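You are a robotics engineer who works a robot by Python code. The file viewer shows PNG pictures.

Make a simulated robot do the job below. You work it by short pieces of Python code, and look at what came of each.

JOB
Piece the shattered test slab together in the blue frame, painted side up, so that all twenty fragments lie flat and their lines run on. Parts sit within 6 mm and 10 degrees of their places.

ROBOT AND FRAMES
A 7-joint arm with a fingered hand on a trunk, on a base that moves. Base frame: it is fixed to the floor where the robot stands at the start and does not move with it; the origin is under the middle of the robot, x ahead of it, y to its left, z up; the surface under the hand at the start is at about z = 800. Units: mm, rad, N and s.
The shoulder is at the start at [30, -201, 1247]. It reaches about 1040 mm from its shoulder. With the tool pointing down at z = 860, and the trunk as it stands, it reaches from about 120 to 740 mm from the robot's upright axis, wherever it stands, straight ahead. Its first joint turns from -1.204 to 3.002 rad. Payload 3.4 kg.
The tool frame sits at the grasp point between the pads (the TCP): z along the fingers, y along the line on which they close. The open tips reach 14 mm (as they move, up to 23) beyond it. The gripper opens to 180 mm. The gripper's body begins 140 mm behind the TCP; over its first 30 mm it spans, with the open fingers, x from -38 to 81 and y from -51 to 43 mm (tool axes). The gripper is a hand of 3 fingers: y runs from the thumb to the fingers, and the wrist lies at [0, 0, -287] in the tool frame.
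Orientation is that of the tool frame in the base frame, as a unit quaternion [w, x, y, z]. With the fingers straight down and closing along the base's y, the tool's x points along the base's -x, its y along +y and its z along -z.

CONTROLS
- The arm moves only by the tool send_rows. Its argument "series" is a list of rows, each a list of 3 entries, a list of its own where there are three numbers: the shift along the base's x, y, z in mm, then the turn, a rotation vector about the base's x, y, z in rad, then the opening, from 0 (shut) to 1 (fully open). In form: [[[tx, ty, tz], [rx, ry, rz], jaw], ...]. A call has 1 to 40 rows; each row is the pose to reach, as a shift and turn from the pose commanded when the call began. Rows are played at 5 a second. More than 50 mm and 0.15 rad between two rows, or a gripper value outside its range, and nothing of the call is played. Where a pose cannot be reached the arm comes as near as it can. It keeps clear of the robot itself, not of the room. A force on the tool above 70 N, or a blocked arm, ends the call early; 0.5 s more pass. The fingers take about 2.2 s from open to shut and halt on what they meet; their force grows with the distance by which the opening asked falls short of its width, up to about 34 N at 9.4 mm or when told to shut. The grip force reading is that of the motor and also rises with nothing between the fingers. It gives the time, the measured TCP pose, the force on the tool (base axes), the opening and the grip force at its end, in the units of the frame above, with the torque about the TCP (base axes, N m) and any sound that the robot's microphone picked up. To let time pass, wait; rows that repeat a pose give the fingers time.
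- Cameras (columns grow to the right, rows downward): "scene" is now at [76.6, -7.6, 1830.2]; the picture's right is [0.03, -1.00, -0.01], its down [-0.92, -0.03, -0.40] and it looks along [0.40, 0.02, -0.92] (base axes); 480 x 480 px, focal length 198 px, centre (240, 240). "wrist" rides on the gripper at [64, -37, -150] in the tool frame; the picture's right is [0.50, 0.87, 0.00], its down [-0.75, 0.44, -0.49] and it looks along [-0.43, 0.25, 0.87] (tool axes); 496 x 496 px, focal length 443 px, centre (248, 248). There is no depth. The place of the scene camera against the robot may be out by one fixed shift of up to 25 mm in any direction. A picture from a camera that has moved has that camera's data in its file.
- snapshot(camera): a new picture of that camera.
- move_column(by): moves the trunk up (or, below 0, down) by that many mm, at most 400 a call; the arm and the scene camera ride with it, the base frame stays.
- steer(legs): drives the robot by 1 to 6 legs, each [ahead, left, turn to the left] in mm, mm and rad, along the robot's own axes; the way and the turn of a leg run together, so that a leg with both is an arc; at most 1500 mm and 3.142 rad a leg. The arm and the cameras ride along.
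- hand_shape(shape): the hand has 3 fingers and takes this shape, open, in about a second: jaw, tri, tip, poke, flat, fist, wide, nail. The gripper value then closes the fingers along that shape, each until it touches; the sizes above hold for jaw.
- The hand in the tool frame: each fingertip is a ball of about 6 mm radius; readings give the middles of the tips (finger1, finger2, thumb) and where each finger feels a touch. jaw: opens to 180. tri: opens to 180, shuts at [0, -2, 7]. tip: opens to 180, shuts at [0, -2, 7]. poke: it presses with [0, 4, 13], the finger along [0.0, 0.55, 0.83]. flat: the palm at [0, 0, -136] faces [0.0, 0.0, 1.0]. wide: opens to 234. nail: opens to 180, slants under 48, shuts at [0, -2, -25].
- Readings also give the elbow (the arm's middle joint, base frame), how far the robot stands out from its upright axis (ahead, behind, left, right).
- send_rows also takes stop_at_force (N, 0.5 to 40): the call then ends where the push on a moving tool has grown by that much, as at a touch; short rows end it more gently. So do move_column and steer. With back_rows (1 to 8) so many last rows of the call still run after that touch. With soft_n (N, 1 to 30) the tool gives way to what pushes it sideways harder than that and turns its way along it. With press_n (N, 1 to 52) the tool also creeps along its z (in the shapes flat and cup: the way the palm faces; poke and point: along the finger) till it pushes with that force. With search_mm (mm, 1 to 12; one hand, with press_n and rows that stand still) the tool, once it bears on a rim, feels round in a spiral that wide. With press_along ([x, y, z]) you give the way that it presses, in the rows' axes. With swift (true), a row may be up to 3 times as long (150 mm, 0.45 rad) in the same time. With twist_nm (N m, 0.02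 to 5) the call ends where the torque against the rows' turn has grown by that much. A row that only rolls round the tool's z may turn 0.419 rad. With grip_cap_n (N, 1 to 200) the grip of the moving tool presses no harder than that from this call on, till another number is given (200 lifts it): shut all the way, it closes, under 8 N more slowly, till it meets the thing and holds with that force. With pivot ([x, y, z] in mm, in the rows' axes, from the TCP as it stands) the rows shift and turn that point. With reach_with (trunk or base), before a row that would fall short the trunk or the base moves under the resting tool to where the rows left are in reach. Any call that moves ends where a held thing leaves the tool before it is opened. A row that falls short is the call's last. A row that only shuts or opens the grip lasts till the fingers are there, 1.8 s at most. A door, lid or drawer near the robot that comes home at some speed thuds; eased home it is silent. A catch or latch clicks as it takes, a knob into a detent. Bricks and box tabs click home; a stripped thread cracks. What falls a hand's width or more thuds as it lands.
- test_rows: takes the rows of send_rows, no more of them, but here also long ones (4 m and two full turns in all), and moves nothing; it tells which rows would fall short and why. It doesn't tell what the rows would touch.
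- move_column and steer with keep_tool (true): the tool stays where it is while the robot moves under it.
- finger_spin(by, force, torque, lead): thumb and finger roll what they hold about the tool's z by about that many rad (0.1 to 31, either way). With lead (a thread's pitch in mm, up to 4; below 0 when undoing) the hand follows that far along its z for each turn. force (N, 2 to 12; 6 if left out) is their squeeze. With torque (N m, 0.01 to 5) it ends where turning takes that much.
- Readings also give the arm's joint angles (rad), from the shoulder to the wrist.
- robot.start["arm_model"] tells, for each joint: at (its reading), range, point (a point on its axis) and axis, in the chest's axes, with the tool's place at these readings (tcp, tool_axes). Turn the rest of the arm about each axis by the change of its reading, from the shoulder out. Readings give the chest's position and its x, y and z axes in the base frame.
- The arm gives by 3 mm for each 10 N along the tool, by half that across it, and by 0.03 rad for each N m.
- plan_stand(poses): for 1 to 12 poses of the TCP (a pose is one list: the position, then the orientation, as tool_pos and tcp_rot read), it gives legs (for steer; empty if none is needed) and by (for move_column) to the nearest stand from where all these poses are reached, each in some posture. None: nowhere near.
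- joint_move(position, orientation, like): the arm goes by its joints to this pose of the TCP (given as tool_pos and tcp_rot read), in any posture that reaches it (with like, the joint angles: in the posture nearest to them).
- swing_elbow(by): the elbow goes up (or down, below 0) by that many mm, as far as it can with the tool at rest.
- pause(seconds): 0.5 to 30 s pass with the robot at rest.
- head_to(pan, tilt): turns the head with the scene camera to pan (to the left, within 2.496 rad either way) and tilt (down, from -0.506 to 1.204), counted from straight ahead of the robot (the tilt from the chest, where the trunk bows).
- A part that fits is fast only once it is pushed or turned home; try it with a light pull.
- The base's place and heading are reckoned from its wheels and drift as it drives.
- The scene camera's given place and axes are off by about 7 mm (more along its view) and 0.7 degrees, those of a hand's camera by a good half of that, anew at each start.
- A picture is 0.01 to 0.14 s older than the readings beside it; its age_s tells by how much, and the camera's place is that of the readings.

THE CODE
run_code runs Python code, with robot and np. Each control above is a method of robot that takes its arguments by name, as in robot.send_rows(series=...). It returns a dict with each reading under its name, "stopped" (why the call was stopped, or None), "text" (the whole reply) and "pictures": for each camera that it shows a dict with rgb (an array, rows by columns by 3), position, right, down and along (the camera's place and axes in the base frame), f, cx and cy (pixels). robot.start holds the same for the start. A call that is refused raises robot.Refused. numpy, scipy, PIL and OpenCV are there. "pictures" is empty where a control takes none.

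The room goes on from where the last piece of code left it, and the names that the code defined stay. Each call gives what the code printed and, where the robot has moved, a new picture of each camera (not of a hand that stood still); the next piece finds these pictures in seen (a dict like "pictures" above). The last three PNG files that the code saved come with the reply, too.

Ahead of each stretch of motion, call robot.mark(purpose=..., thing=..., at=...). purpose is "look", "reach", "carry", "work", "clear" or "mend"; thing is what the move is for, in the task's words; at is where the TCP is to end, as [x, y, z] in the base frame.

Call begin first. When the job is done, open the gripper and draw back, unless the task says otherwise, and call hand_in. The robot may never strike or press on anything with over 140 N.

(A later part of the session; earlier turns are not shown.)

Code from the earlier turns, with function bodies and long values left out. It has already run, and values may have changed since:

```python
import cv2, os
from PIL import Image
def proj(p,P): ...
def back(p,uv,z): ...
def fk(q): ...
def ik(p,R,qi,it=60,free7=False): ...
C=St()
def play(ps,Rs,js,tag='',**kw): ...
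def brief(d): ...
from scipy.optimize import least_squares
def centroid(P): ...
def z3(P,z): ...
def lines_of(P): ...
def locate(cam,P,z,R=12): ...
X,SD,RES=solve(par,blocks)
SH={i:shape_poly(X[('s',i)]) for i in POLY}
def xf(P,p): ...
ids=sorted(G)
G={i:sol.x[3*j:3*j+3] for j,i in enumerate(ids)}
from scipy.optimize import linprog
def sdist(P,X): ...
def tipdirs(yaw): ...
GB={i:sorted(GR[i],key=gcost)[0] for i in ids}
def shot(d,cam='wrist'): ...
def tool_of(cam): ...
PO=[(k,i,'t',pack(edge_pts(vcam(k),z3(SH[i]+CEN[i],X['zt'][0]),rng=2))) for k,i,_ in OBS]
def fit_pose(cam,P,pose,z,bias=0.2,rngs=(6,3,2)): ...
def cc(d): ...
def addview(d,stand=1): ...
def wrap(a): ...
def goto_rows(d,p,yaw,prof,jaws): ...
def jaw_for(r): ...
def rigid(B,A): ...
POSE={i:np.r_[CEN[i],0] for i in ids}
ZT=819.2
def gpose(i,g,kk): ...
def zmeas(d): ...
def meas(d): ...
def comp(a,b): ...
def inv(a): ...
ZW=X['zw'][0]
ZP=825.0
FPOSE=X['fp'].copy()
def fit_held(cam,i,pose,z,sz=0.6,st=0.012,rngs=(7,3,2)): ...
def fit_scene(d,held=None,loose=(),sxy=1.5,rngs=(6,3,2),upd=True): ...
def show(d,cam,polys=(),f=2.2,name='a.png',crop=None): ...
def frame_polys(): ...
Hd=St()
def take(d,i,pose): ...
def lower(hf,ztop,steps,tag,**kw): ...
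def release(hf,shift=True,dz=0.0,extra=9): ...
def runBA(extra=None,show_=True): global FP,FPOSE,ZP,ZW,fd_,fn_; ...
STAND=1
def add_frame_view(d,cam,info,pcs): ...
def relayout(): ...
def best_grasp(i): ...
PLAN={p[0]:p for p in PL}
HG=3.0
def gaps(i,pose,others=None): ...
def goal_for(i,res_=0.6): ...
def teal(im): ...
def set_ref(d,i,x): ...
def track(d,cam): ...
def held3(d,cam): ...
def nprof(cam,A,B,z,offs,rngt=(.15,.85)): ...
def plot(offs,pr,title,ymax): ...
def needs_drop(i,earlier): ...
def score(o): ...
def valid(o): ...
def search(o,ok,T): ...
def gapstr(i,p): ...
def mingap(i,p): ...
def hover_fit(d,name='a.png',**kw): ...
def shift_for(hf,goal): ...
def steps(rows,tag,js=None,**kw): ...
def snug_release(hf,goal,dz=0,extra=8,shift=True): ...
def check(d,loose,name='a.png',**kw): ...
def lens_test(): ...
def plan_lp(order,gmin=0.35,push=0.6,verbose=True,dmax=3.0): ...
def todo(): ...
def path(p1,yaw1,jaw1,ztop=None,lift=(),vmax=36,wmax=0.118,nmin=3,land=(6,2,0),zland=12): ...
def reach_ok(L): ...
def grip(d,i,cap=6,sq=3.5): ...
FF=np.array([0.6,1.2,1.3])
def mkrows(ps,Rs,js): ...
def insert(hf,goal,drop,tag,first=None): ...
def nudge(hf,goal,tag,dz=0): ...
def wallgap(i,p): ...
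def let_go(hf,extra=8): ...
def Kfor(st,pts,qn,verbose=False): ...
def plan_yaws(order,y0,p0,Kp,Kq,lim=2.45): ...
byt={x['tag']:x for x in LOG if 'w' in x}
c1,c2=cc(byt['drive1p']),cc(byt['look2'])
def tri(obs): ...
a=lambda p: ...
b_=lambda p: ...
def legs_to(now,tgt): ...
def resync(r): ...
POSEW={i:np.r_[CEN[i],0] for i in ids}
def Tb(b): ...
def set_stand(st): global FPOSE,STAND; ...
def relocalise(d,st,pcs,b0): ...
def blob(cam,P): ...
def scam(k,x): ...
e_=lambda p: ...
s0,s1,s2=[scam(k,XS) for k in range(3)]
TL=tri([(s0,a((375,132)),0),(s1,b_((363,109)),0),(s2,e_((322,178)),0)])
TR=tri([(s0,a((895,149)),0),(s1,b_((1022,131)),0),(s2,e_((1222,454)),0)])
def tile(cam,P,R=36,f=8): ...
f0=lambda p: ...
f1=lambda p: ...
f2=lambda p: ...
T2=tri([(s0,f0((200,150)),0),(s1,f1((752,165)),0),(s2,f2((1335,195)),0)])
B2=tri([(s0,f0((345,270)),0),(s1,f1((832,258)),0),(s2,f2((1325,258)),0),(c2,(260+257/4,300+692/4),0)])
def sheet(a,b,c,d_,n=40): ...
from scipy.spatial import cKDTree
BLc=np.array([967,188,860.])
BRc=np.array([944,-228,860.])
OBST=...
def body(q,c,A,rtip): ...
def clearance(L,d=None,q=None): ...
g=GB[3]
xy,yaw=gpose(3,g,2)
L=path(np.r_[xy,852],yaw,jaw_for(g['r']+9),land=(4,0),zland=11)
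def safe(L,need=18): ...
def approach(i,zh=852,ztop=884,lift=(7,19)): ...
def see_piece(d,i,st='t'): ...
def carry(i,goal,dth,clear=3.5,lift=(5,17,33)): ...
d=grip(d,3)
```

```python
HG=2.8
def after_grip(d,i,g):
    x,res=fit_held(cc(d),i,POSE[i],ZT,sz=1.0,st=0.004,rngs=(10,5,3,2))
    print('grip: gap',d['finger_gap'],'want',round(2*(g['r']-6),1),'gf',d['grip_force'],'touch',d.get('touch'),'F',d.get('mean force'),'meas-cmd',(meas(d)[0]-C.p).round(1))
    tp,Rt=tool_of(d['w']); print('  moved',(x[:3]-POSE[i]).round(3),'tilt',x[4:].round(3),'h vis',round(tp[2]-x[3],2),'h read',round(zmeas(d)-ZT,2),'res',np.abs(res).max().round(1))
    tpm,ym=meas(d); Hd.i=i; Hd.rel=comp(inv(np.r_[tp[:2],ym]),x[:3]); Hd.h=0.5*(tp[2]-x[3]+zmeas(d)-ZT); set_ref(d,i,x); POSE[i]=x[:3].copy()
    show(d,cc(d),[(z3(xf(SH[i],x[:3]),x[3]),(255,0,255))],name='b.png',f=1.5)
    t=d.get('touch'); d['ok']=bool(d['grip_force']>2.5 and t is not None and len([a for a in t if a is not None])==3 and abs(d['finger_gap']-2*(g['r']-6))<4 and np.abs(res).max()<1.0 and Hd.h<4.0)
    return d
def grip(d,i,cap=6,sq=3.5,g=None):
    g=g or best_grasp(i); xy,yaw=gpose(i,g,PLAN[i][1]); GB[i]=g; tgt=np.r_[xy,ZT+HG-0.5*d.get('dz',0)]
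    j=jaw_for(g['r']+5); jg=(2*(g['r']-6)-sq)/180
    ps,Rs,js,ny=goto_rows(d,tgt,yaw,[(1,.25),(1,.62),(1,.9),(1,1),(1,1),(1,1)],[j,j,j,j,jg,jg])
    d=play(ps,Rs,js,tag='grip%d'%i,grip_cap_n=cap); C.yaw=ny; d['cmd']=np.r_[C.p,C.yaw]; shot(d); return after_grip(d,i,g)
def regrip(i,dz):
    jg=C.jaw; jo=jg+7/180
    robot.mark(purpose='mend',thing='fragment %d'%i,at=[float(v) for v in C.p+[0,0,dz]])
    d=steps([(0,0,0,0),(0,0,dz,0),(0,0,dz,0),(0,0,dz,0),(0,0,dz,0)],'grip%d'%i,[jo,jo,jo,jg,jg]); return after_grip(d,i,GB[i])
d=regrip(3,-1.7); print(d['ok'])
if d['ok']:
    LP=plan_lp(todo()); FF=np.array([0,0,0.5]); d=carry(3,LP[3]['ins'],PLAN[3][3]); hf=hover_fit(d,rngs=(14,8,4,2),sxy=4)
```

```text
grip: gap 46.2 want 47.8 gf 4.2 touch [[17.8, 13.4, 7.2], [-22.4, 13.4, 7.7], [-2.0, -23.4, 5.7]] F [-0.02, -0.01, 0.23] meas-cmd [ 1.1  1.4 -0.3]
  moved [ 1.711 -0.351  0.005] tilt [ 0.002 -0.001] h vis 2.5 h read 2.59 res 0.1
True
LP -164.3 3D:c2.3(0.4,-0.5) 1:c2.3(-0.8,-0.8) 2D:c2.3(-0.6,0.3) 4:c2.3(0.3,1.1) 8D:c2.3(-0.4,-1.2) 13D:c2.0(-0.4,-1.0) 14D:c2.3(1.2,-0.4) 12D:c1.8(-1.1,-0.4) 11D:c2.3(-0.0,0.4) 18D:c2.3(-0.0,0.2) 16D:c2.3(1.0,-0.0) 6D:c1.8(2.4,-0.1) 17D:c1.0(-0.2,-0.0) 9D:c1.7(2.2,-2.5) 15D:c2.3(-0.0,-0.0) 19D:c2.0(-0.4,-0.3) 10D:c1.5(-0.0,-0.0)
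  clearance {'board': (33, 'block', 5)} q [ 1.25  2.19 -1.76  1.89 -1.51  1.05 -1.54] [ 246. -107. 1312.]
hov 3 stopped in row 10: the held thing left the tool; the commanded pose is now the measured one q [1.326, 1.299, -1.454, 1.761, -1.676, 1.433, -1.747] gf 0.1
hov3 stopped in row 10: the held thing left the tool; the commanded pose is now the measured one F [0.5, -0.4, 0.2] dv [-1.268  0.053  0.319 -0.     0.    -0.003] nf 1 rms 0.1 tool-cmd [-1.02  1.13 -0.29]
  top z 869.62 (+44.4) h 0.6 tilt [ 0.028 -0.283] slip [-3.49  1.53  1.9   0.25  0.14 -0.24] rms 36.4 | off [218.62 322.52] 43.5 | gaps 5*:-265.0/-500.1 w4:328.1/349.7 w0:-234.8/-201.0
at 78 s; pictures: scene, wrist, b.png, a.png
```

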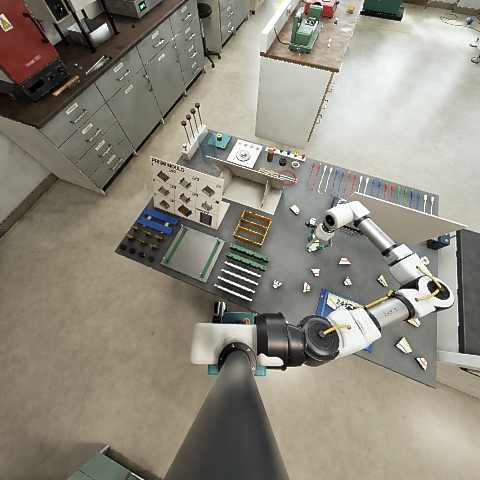

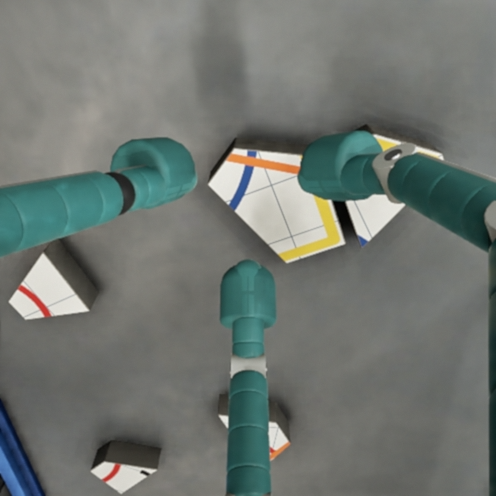

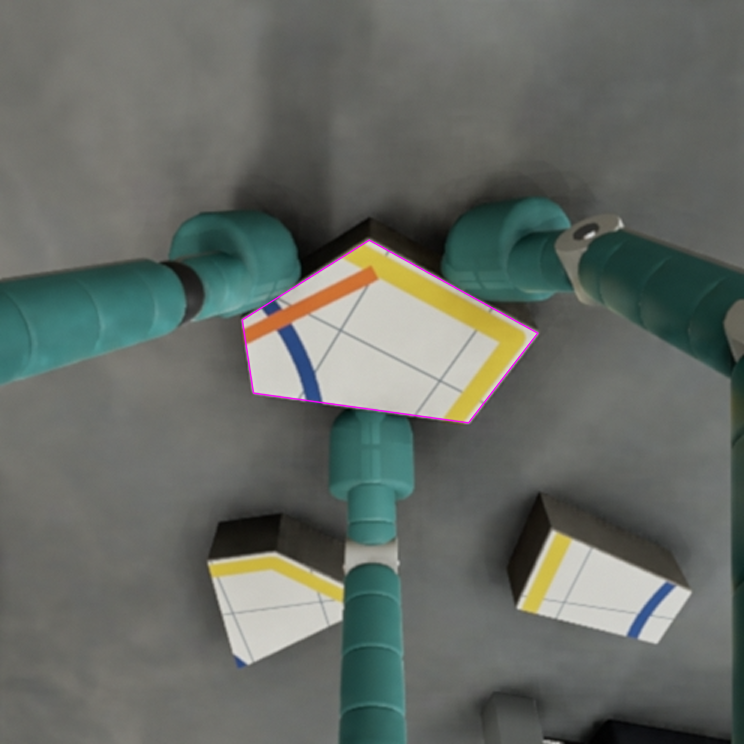

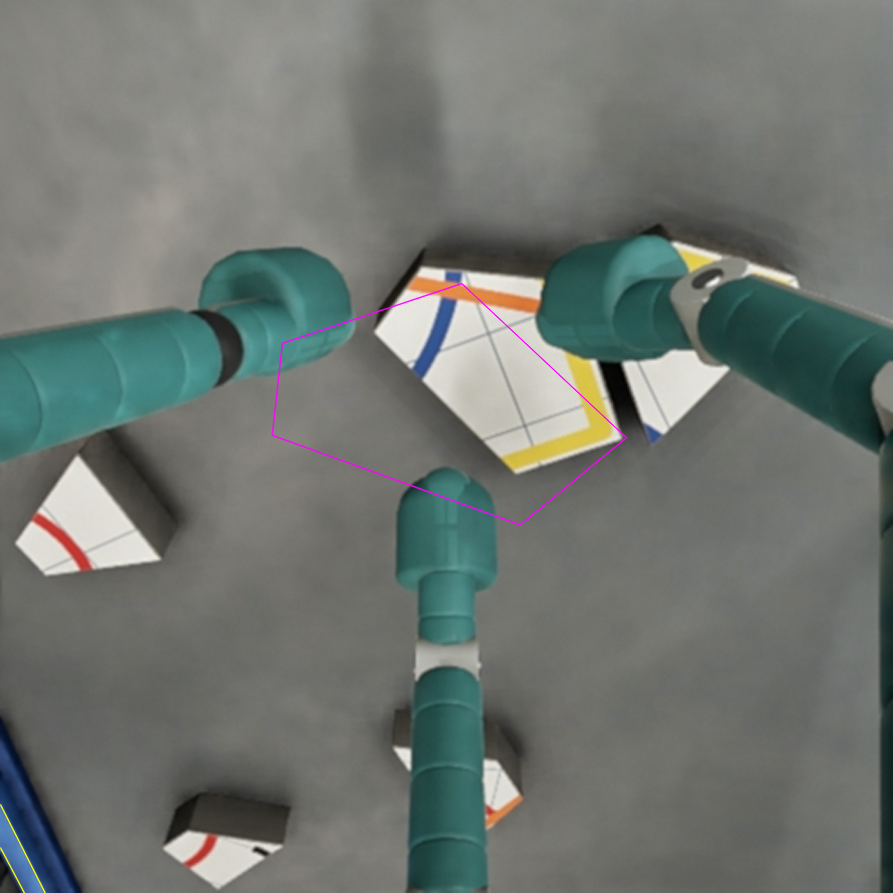

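```python
resync(d); ddrop=d; cam=cc(d); print(d['text'])
A=back(cam,np.array([[375,330],[517,473],[622,437],[420,265]])/1.8,ZT)[:,:2]; print(np.linalg.norm(np.roll(SH[3],-1,0)-SH[3],axis=1))
p=rigid(SH[3][[2,3,4,1]],A); POSE[3],pk,res=fit_pose(cam,SH[3],p,ZT,.3); print(POSE[3],res.round(2))
p4,pk,res=fit_pose(cam,SH[4],POSE[4],ZT,.3,rngs=(10,5,2)); print(p4-POSE[4],res.round(2))
show(d,cam,[(z3(xf(SH[3],POSE[3]),ZT),(255,0,255)),(z3(xf(SH[4],p4),ZT),(0,255,255))],f=2)
def grasp_at(P,yaw,x0=None,R=5.7):
    U=tipdirs(yaw)
    sol=least_squares(lambda x:sdist(P,x[:2]+x[2]*U)[0]-R,np.r_[centroid(P),25] if x0 is None else x0); x=sol.x
    B=x[:2]+x[2]*U; _,N,k,vm=sdist(P,B); nr=(N-B)/R; ang=np.degrees(np.arccos(np.clip(-(nr*U).sum(1),-1,1)))
    tg=np.c_[-nr[:,1],nr[:,0]]; cr=lambda a,b:a[:,0]*b[:,1]-a[:,1]*b[:,0]
    A=np.vstack([np.r_[nr[:,0],tg[:,0]],np.r_[nr[:,1],tg[:,1]],np.r_[cr(N-x[:2],nr),cr(N-x[:2],tg)]])
    Ar=np.hstack([np.diag(-(nr*U).sum(1)),np.diag(-(tg*U).sum(1))])
    f=np.linalg.lstsq(np.vstack([A*[[1],[1],[.05]]*100,Ar]),np.r_[0,0,0,1,1,1],rcond=None)[0]
    mu_eq=np.max(np.abs(f[3:])/np.maximum(f[:3],1e-3)); mu=9
    for m in (0.02,.05,.1,.2,.3,.4,.5,.6,.8):
        I=np.eye(3); r=linprog(np.zeros(6),A_ub=np.block([[-m*I,I],[-m*I,-I]]),b_ub=np.zeros(6),A_eq=A,b_eq=np.zeros(3),bounds=[(1,2.5)]*3+[(None,None)]*3)
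        if r.status==0: mu=m;break
    w=np.linalg.solve(np.vstack([N.T,np.ones(3)]),np.r_[centroid(P),1]); nul=np.linalg.svd(nr.T)[2][-1]; nul=nul/nul[np.abs(nul).argmax()]
    return dict(yaw=yaw,c=x[:2],r=x[2],B=B,k=k,vm=vm.min(),ang=ang.max(),mu=mu,mu_eq=mu_eq,w=w.min(),ok=np.abs(sol.fun).max()<.01,nf=nul)
GR={i:[grasp_at(SH[i],a) for a in np.radians(np.arange(0,120,3))] for i in ids}
P4=xf(SH[4],p4)
for g in GR[3]: print(round(np.degrees(g['yaw'])),g['k'],'r%.1f vm%.1f a%.0f mu%.2f/%.2f w%.2f'%(g['r'],g['vm'],g['ang'],g['mu'],g['mu_eq'],g['w']),g['nf'].round(2),'to4 %.1f'%sdist(P4,xf(g['B'],POSE[3]))[0].min())
```

```text
clock: 77.9
tool_pos: [785.0, 232.7, 870.5]
tcp_rot: [-0.002, 0.886, 0.464, -0.001]
force: [0.5, -0.4, 0.2]
moment: [-0.06, 0.07, 0.0]
finger_gap: 43.0
grip_force: 0.1
shape: jaw
fingertips: [[25.2, 13.9, 7.0], [-24.8, 13.4, 8.2], [0.1, -28.7, 8.2]]
joint angles: [1.326, 1.299, -1.454, 1.761, -1.676, 1.433, -1.747]
elbow: [553.5, -34.8, 1214.2]
joints allow a turn about the tool's z of: [4.712, -1.222]
trunk travel left (down, up): [-353.0, 189.0]
robot x, y, heading: [225.8, 446.7, 0.325]
stands out: [542.0, 281.0, 271.0, 640.0]
chest position: [241.2, 446.1, 1246.7]
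chest axes: [[0.9477, 0.3166, -0.0399], [-0.3166, 0.9485, 0.0056], [0.0396, 0.0073, 0.9992]]
head pan, tilt: [0.03, 1.161]
stopped in row 10: the held thing left the tool; the commanded pose is now the measured one
[38.0334 21.5314 58.8638 31.4943 49.1393]
[798.4998 217.5079  -0.9751] [0.01 0.13 0.15 0.13 0.07 0.08 0.16 0.21 0.12 0.16]
[ 2.7468 -0.1654  0.0139] [0.11 0.05 0.08 0.13 0.03 0.15]
0 [0 4 2] r30.4 vm10.7 a42 mu0.30/0.98 w0.21 [0.39 0.76 1.  ] to4 1.6
3 [0 4 2] r30.1 vm13.4 a39 mu0.30/0.86 w0.24 [0.39 0.76 1.  ] to4 1.5
6 [0 4 2] r29.8 vm16.0 a36 mu0.20/0.76 w0.27 [0.39 0.76 1.  ] to4 1.5
9 [0 4 2] r29.7 vm15.5 a33 mu0.10/0.66 w0.28 [0.39 0.76 1.  ] to4 1.4
12 [0 4 2] r29.6 vm12.9 a30 mu0.05/0.57 w0.25 [0.39 0.76 1.  ] to4 1.3
15 [0 4 2] r29.6 vm10.3 a30 mu0.05/0.60 w0.23 [0.39 0.76 1.  ] to4 1.2
18 [0 4 2] r29.7 vm7.7 a33 mu0.20/0.69 w0.20 [0.39 0.76 1.  ] to4 1.1
21 [0 4 2] r29.9 vm5.1 a36 mu0.20/0.79 w0.17 [0.39 0.76 1.  ] to4 1.1
24 [0 4 2] r30.1 vm2.4 a39 mu0.30/0.90 w0.13 [0.39 0.76 1.  ] to4 1.0
27 [0 4 2] r30.5 vm-0.3 a39 mu0.40/0.92 w0.10 [0.38 0.78 1.  ] to4 0.9
30 [1 4 2] r30.8 vm-3.1 a27 mu0.30/0.57 w0.09 [0.35 0.93 1.  ] to4 0.8
33 [0 4 2] r31.0 vm-4.3 a30 mu0.20/0.62 w0.10 [0.35 1.   0.93] to4 0.8
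36 [1 4 2] r31.3 vm1.3 a33 mu0.20/0.69 w0.11 [0.36 1.   0.86] to4 0.7
39 [1 4 2] r31.6 vm3.7 a36 mu0.30/0.78 w0.13 [0.36 1.   0.86] to4 0.7
42 [1 4 2] r31.9 vm6.2 a39 mu0.40/0.89 w0.15 [0.36 1.   0.86] to4 0.7
45 [1 4 2] r32.4 vm8.1 a42 mu0.50/1.01 w0.17 [0.36 1.   0.86] to4 0.7
48 [1 4 2] r33.0 vm7.3 a45 mu0.50/1.14 w0.18 [0.36 1.   0.86] to4 0.6
51 [1 4 2] r33.7 vm6.4 a48 mu0.60/1.29 w0.19 [0.36 1.   0.86] to4 0.6
54 [1 4 2] r34.6 vm4.6 a51 mu0.80/1.45 w0.21 [0.36 1.   0.86] to4 0.6
57 [1 4 2] r35.5 vm1.6 a54 mu0.80/1.65 w0.21 [0.36 1.   0.86] to4 0.6
60 [1 4 2] r36.6 vm-1.6 a57 mu0.80/1.81 w0.23 [0.4  1.   0.75] to4 0.5
63 [1 4 3] r37.1 vm-4.6 a35 mu0.20/0.67 w0.23 [0.94 1.   0.09] to4 0.5
66 [2 4 3] r36.4 vm-0.1 a57 mu0.80/1.63 w0.24 [ 1.    0.93 -0.35] to4 0.5
69 [2 4 3] r35.7 vm3.2 a54 mu0.60/1.44 w0.26 [ 1.    0.94 -0.35] to4 0.5
72 [2 4 3] r35.1 vm2.3 a51 mu0.50/1.27 w0.29 [ 1.    0.94 -0.35] to4 0.6
75 [2 4 3] r34.7 vm1.5 a48 mu0.40/1.12 w0.32 [ 1.    0.94 -0.35] to4 1.3
78 [2 4 3] r34.3 vm0.7 a45 mu0.40/0.99 w0.31 [ 1.    0.94 -0.35] to4 2.0
81 [2 0 3] r34.0 vm-5.0 a42 mu0.40/0.88 w0.29 [ 1.    0.94 -0.33] to4 2.8
84 [2 0 3] r33.8 vm-4.6 a39 mu0.40/0.79 w0.27 [ 1.    0.95 -0.22] to4 3.5
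87 [2 0 3] r33.7 vm-4.3 a36 mu0.30/0.70 w0.24 [ 1.    0.97 -0.11] to4 4.2
90 [2 0 3] r33.6 vm-3.9 a33 mu0.30/0.62 w0.21 [ 1.    1.   -0.01] to4 4.7
93 [2 4 3] r33.5 vm-2.4 a30 mu0.20/0.55 w0.18 [0.96 1.   0.09] to4 5.2
96 [2 4 3] r33.5 vm-2.9 a27 mu0.20/0.47 w0.15 [0.92 1.   0.19] to4 5.7
99 [2 4 3] r33.6 vm-3.4 a24 mu0.10/0.42 w0.12 [0.92 1.   0.28] to4 6.3
102 [2 4 3] r33.5 vm-4.4 a21 mu0.20/0.40 w0.10 [1.   0.99 0.51] to4 4.4
105 [2 0 3] r33.2 vm-4.8 a25 mu0.40/0.54 w0.08 [1.   0.79 0.68] to4 2.9
108 [2 0 3] r32.7 vm-5.6 a46 mu0.50/1.18 w0.09 [1.   0.51 0.71] to4 2.0
111 [2 0 4] r32.0 vm2.2 a51 mu0.50/1.42 w0.11 [1.   0.39 0.76] to4 1.9
114 [2 0 4] r31.3 vm5.1 a48 mu0.50/1.25 w0.14 [1.   0.39 0.76] to4 1.8
117 [2 0 4] r30.8 vm8.0 a45 mu0.40/1.10 w0.18 [1.   0.39 0.76] to4 1.7
at 78 s; pictures: a.png
```

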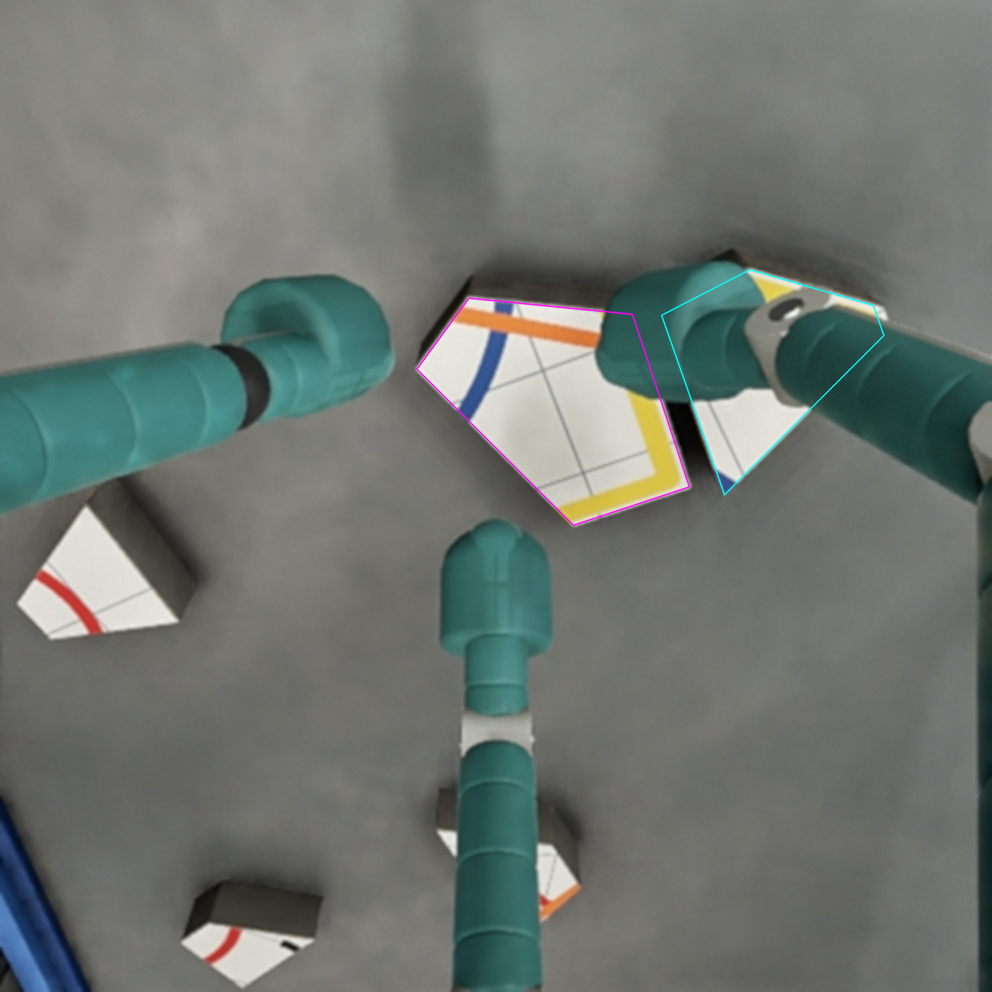

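```python
POSE[4]=p4; POSEW[4]=comp(Tb(X['b2']),p4); POSEW[3]=comp(Tb(X['b2']),POSE[3])
P3=xf(SH[3],POSE[3]); n,dd_=lines_of(P3); n4=n[4]
A_=np.linalg.solve([n[3],n4],[dd_[3]+5.7,dd_[4]-15]); B_=np.linalg.solve([n[0],n4],[dd_[0]+5.7,dd_[4]-15]); rp=np.linalg.norm(A_-B_)/np.sqrt(3); cp=(A_+B_)/2-n4*rp/2
yp=np.arctan2(-n4[1],-n4[0])-np.radians(30); yp+=2*np.pi/3*np.round((C.yaw-yp)/(2*np.pi/3)); print(n4,rp,cp,yp,C.yaw)
tips=cp+(rp+5.5)*tipdirs(yp); print([sdist(xf(SH[j],POSE[j]),tips)[0].round(1) for j in (3,4,17,6)])
jo=jaw_for(rp+5.5); jg=(2*(rp-6)-3)/180
ps,Rs,js=path(np.r_[cp,ZT+0.5],yp,jo,land=(22,12,4,0,0),zland=32,nmin=4)
e=np.r_[cp,ZT+0.5]; dr=np.r_[-n4*22,0]
for p,j in ((e,jg),(e,jg),(e+dr*.2,jg),(e+dr*.6,jg),(e+dr*.9,jg),(e+dr,jg),(e+dr,jg),(e+dr,jo)): ps.append(p);Rs.append(Rs[-1]);js.append(j)
L=(ps,Rs,js)
if reach_ok(L) and safe(L):
    robot.mark(purpose='mend',thing='fragment 3',at=[float(v) for v in e+dr])
    d=play(*L,tag='drag3',grip_cap_n=5); C.yaw=yp; shot(d); brief(d)
    p0=POSE[3]+np.r_[dr[:2],0]; P2,sc=locate(cc(d),xf(SH[3],p0),ZT); p0=p0+np.r_[(P2-xf(SH[3],p0)).mean(0),0]
    pose,pk,res=fit_pose(cc(d),SH[3],p0,ZT,.3,rngs=(10,5,2)); print(sc,pose-POSE[3],res.round(2)); show(d,cc(d),[(z3(xf(SH[3],pose),ZT),(255,0,255))],f=1.5)
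```

```text
[0.9592 0.2829] 39.84397937559423 [789.6388 208.5435] 4.999167522502962 4.106450726162759
[array([11.2, 10.5, 35.7]), array([28.4, 20.7, 87. ]), array([138.3, 137.1,  68.1]), array([191.4, 125.6, 127.4])]
  clearance {'board': (48, 'block', 6)} q [ 1.25  1.36 -1.51  1.74 -1.7   1.29 -2.7 ] [ 537.  -49. 1208.]
drag3 stop None pos [767.2, 202.4, 820.3] rot [-0.002, 0.598, 0.802, 0.001] F [-0.3, 0.6, 0.2] gap 80.3 gf 0.1 q [1.248, 1.358, -1.508, 1.761, -1.702, 1.302, -2.69] elb [533.6, -48.7, 1210.2] t 83.4
0.8647876 [-25.9714  -6.3239   0.1348] [-0.08  0.04 -0.03 -0.03 -0.02 -0.01 -0.04 -0.06  0.01 -0.06]
at 83 s; pictures: scene, wrist, a.png
```

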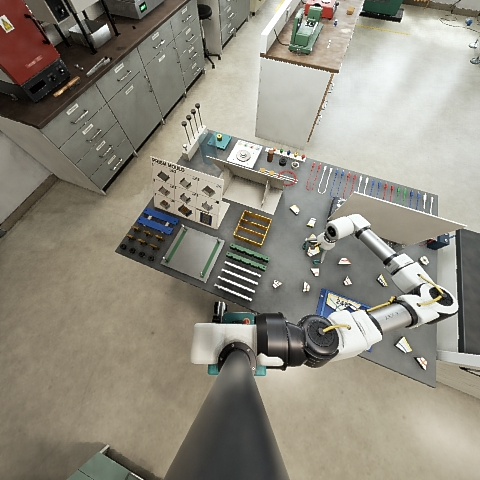

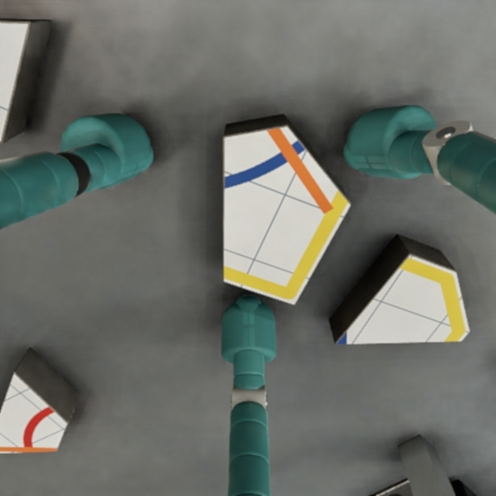

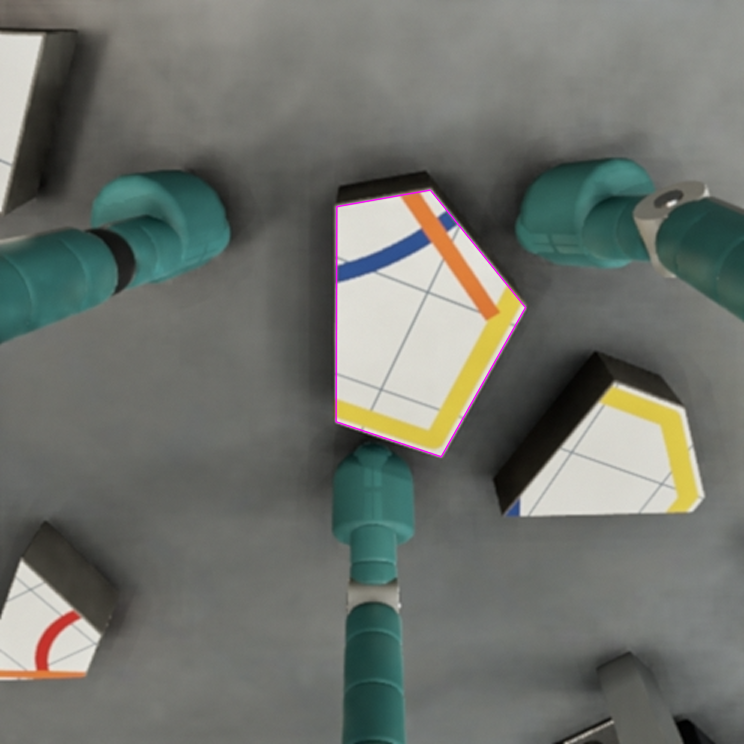

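```python
POSE[3]=pose; POSEW[3]=comp(Tb(X['b2']),pose)
p4,pk,res=fit_pose(cc(d),SH[4],POSE[4],ZT,.3); print(p4-POSE[4]); POSE[4]=p4; POSEW[4]=comp(Tb(X['b2']),p4)
def gcost(g): return g['mu']*3+g['mu_eq']*.6+max(0,6-g['vm'])*.15+max(0,g['ang']-25)*.02+max(0,.15-g['w'])*3+(0 if g['ok'] else 9)
for i in todo():
    GB[i]=sorted(GR[i],key=gcost)[0]; g=GB[i]; print(i,round(np.degrees(g['yaw'])),g['k'],'r%.1f vm%.1f a%.0f mu%.2f/%.2f w%.2f'%(g['r'],g['vm'],g['ang'],g['mu'],g['mu_eq'],g['w']),g['nf'].round(2))
PLAN[3]=(3,2,3.56,-0.46)
d=approach(3,zh=848,ztop=None,lift=(8,20)); see_piece(d,3,'t3'); d=grip(d,3,cap=7.9,sq=7); print(d['ok'])
```

```text
[-2.1202  0.6523 -0.005 ]
3 12 [0 4 2] r29.6 vm12.9 a30 mu0.05/0.57 w0.25 [0.39 0.76 1.  ]
1 27 [0 4 3] r26.0 vm10.4 a30 mu0.20/0.59 w0.21 [1.   0.03 1.  ]
2 21 [0 3 1] r23.4 vm17.3 a27 mu0.20/0.49 w0.13 [0.17 1.   0.96]
4 45 [2 0 3] r24.5 vm8.8 a6 mu0.02/0.11 w0.26 [1.   0.93 0.83]
8 18 [0 3 2] r20.4 vm17.3 a22 mu0.05/0.38 w0.11 [0.85 0.4  1.  ]
13 27 [0 4 2] r28.2 vm19.8 a13 mu0.05/0.22 w0.30 [0.83 0.66 1.  ]
14 24 [0 3 2] r28.1 vm9.4 a15 mu0.02/0.26 w0.30 [0.96 0.54 1.  ]
12 63 [1 3 2] r28.6 vm1.4 a23 mu0.05/0.43 w0.20 [1.   0.92 0.39]
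11 27 [1 3 2] r23.1 vm21.5 a16 mu0.02/0.28 w0.20 [0.92 1.   0.52]
18 63 [0 3 2] r21.0 vm3.0 a2 mu0.02/0.04 w0.23 [0.93 0.96 1.  ]
16 48 [1 3 2] r19.5 vm10.2 a12 mu0.05/0.20 w0.28 [0.86 1.   0.68]
6 48 [1 0 2] r23.3 vm6.1 a4 mu0.02/0.08 w0.24 [1.   0.93 0.89]
17 114 [2 0 3] r20.2 vm14.8 a10 mu0.02/0.18 w0.32 [0.94 1.   0.68]
9 21 [0 3 1] r21.7 vm6.8 a6 mu0.05/0.12 w0.23 [0.86 1.   0.89]
15 111 [1 0 3] r20.3 vm5.0 a5 mu0.05/0.10 w0.24 [1.   0.94 0.92]
19 75 [1 3 2] r19.8 vm11.4 a12 mu0.02/0.21 w0.29 [1.   0.87 0.67]
10 15 [2 6 4] r24.5 vm1.4 a7 mu0.02/0.12 w0.29 [1.   0.9  0.81]
  clearance {'board': (60, 'block', 14)} q [ 1.27  1.34 -1.47  1.75 -1.69  1.37 -1.25] [ 542.  -45. 1211.]
pre 3 None q [1.269, 1.339, -1.457, 1.772, -1.696, 1.374, -1.222] elbow [541.7, -47.6, 1213.2] meas-cmd [-1.4  2.2  1. ]
seen 3 0.92 [ 0.087 -0.366 -0.003] [0.2 0.1 0.3 0.3 0.3 0.2 0.4 0.3 0.2 0.2]
gap, margin [1.9296 2.1111] rms 0.26
  v [-0.001 -0.001 -0.478  0.001 -0.001  0.   ] res 0.32
grip: gap 46.7 want 47.2 gf 8.0 touch [[20.8, 13.6, 7.0], [-20.6, 13.4, 7.2], [-2.7, -24.3, 6.3]] F [-0.17, 0.11, 0.09] meas-cmd [-1.5 -0.3  0.5]
  moved [-0.144 -3.331  0.023] tilt [ 0.004 -0.001] h vis 2.46 h read 2.51 res 0.1
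True
at 89 s; pictures: scene, wrist, b.png
```

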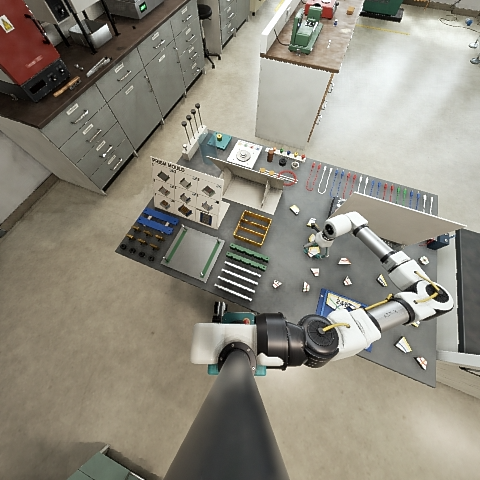

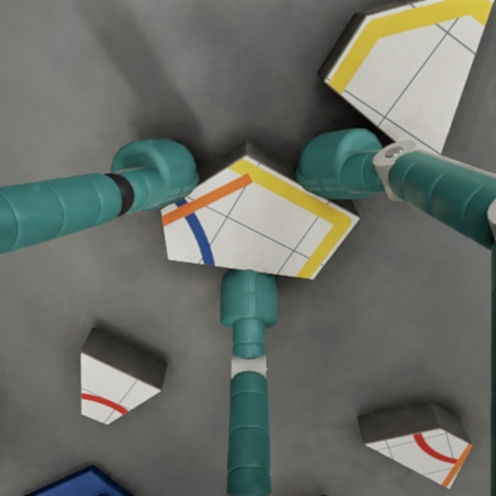

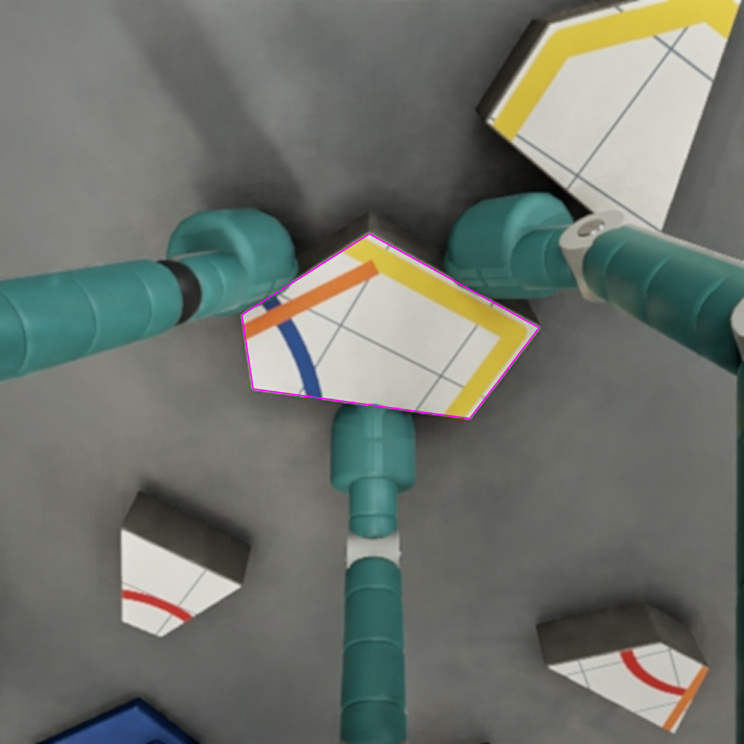

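```python
def carry(i,goal,dth,clear=3.5,lift=(5,16,30),vmax=30):
    tw=comp(comp(FPOSE,goal),inv(Hd.rel)); yaw=C.yaw+dth+wrap(tw[2]-C.yaw-dth); tgt=np.r_[tw[:2],ZP+18+clear+Hd.h]-FF
    L=path(tgt,yaw,C.jaw,ztop=tgt[2]+15,lift=lift,vmax=vmax,land=(6,2,0),zland=12)
    if not reach_ok(L) or not safe(L): return None
    robot.mark(purpose='carry',thing='fragment %d'%i,at=[float(x) for x in np.r_[tw[:2],ZP+Hd.h]])
    d=play(*L,tag='hov%d'%i); C.yaw=yaw; d['cmd']=np.r_[C.p,C.yaw]; shot(d); print('hov',i,d['stopped'],'q',d['joint angles'],'gf',d['grip_force'],'gap',d['finger_gap'])
    if d['stopped']: resync(C.last); raise RuntimeError('carry stopped')
    return d
LP=plan_lp(todo()); d=carry(3,LP[3]['ins'],PLAN[3][3]); hf=hover_fit(d,rngs=(12,8,4,2),sxy=4,upd=False)
```

```text
LP -164.2 3D:c2.3(0.4,-0.4) 1:c2.3(-0.8,-0.8) 2D:c2.3(-0.6,0.3) 4:c2.3(0.3,1.1) 8D:c2.3(-0.4,-1.1) 13D:c2.0(-0.4,-1.0) 14D:c2.3(1.1,-0.4) 12D:c1.7(-1.1,-0.3) 11D:c2.3(-0.0,0.4) 18D:c2.3(-0.0,0.2) 16D:c2.3(1.0,-0.0) 6D:c1.7(2.3,-0.1) 17D:c1.0(-0.1,-0.0) 9D:c1.7(2.3,-2.5) 15D:c2.3(-0.0,-0.0) 19D:c2.0(-0.3,-0.4) 10D:c1.5(-0.0,-0.0)
  clearance {'board': (60, 'block', 2)} q [ 1.2   2.19 -1.75  1.89 -1.49  1.02 -1.54] [ 249. -107. 1321.]
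hov 3 None q [1.246, 2.21, -1.745, 1.922, -1.522, 1.058, -1.531] gf 7.9 gap 44.7
hov3  F [0.4, 0.5, -0.9] dv [-0.723  0.36  -0.308  0.     0.    -0.001] nf 4 rms 0.8 tool-cmd [-1.3   0.71  1.27]
  top z 847.17 (+22.0) h 2.8 tilt [0.006 0.005] slip [ 0.45 -0.54 -0.34 -0.01 -0.   -0.02] rms 4.6 | off [-1.41 -1.31] -0.8 | gaps 5*:3.4/2.9 w4:0.0/-0.4 w0:3.2/2.4
at 94 s; pictures: scene, wrist, a.png
```

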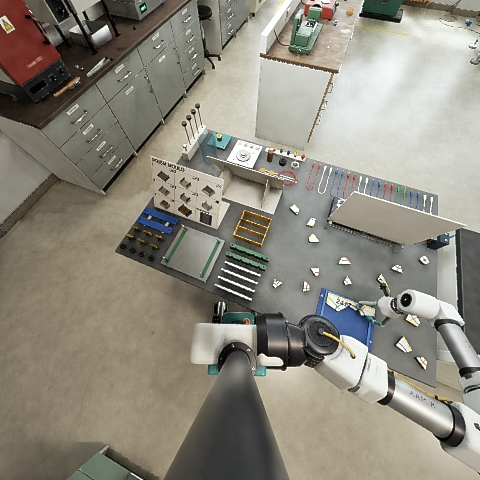

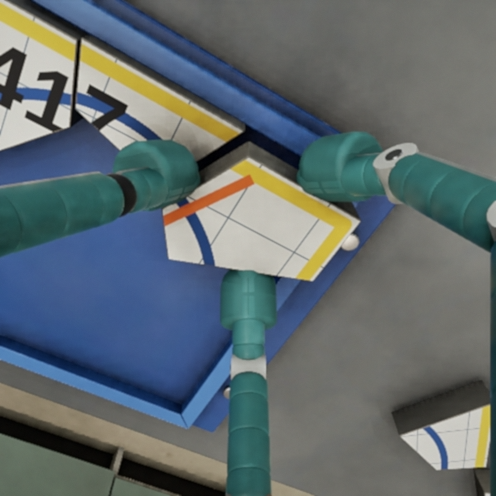

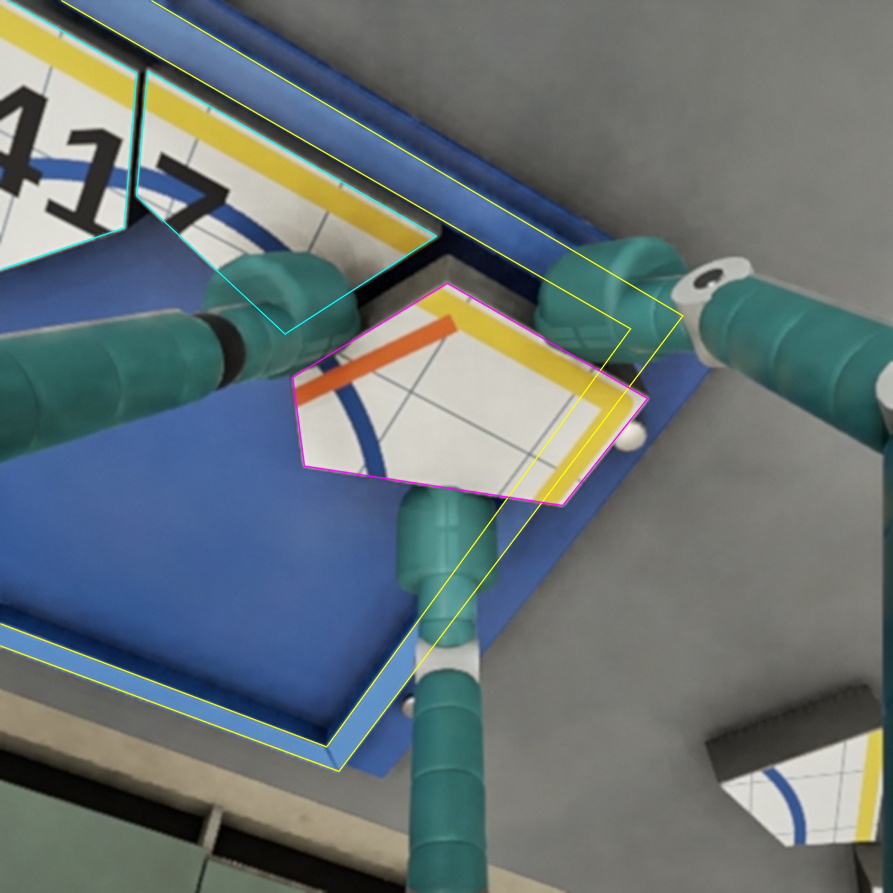

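```python
goal=G[3]+[0.1,-0.2,0]; print(gapstr(3,goal),'|',gapstr(3,LP[3]['fin']))
d=insert(hf,goal+[-0.3,-0.2,0],True,'low3'); hf=hover_fit(d)
```

```text
5*:1.5/1.5 w4:1.0/1.0 w0:1.2/1.1 | 5*:1.6/1.6 w4:0.8/0.8 w0:0.9/0.8
  insert shift [1.2  0.93] 0.014 [ -1.8  -2.5  -3.7  -5.7  -7.7 -11.2 -11.2]
low3  F [0.8, 0.3, 0.4] dv [-0.337 -0.336 -0.516  0.001 -0.001 -0.   ] nf 4 rms 0.6 tool-cmd [-1.53  0.29  1.2 ]
  top z 836.13 (+10.9) h 2.6 tilt [0.01  0.015] slip [ 0.92 -0.49 -0.16 -0.01 -0.01 -0.01] rms 3.9 | off [-0.28 -1.43] 0.4 | gaps 5*:2.8/3.1 w4:-0.2/-0.0 w0:1.3/1.6
at 96 s; pictures: scene, wrist, a.png
```

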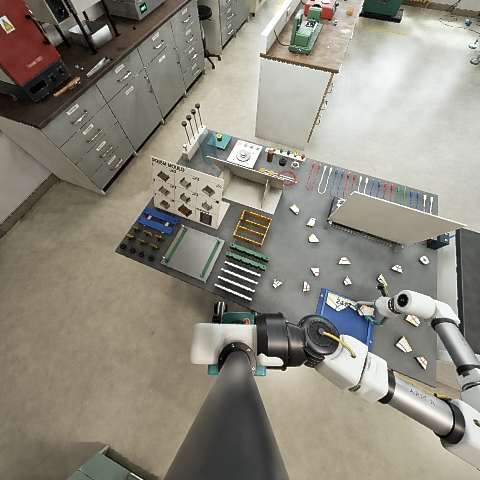

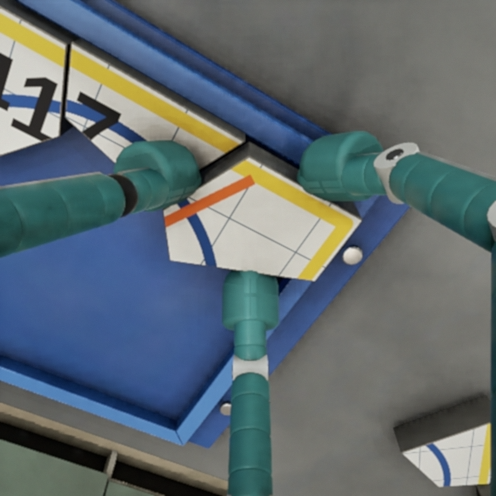

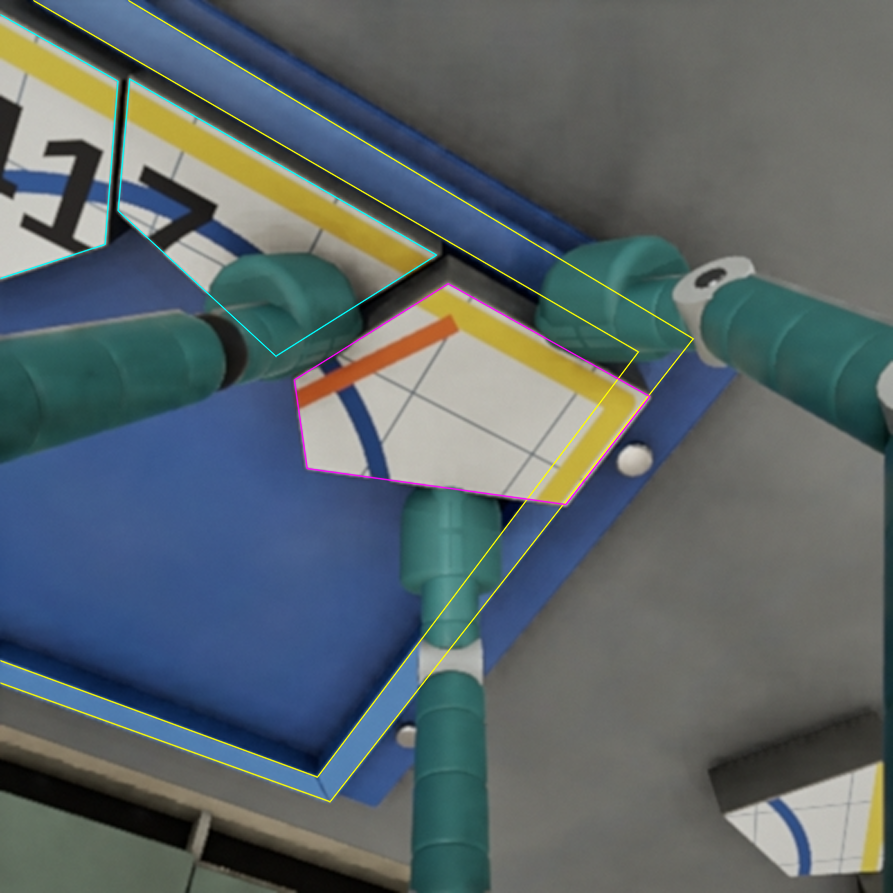

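```python
ZF=14.0
def finish(hf,goal,dz=0.0,need=0.7,tol=0.7,nb=()):
    i=Hd.i
    for k in range(3):
        dxy,dth=shift_for(hf,goal); off=np.linalg.norm((hf['now']-goal)[:2]); wg=wallgap(i,hf['now']); high=hf['x'][3]-18>ZW-0.8
        if off<tol and abs(dth)<0.014 and (wg>need or not high): break
        if k==2: 
            if high and wg<0.4: print('NOT released'); return None,hf
            break
        d=nudge(hf,goal,'snug%d'%i,dz if k==0 else 0); hf=hover_fit(d,name='b.png')
    d=let_go(hf); check(d,[i]+list(nb)); return d,hf
d,hf=finish(hf,goal+[0.1,0.1,0],dz=0.5,nb=[5])
```

```text
nudge [0.56 1.28] -0.007
snug3  F [-0.2, 0.4, -1.7] dv [-0.472 -1.145  0.066  0.001  0.     0.001] nf 5 rms 0.9 tool-cmd [-1.66  0.27  0.45]
  top z 835.74 (+10.5) h 2.7 tilt [0.012 0.018] slip [ 0.61 -0.51 -0.3  -0.02 -0.01 -0.02] rms 4.4 | off [-0.06  0.08] -0.3 | gaps 5*:1.5/1.3 w4:1.4/1.2 w0:1.5/1.2
rel3 F [0.21, 0.18, -0.41] gap 53.6 dv [-0.488 -0.905  0.128 -0.001 -0.     0.001] nf 4 {'F': 1.0, 20: 0.3, 5: 0.2, 3: 0.5} tool-cmd [-1.77  0.57  0.82]
   3 off [0.06 1.42] 0.0 gaps 5*:0.4/0.4 w4:2.7/2.7 w0:1.2/1.1 | z -0.07 tilt [ 0.005 -0.001]
   5 off [0.78 0.32] -0.0 gaps 3*:0.4/0.4 20*:1.1/1.0 w0:0.5/0.4 | z +0.06 tilt [ 0.005 -0.004]
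at 98 s; pictures: scene, wrist, b.png, a.png
```

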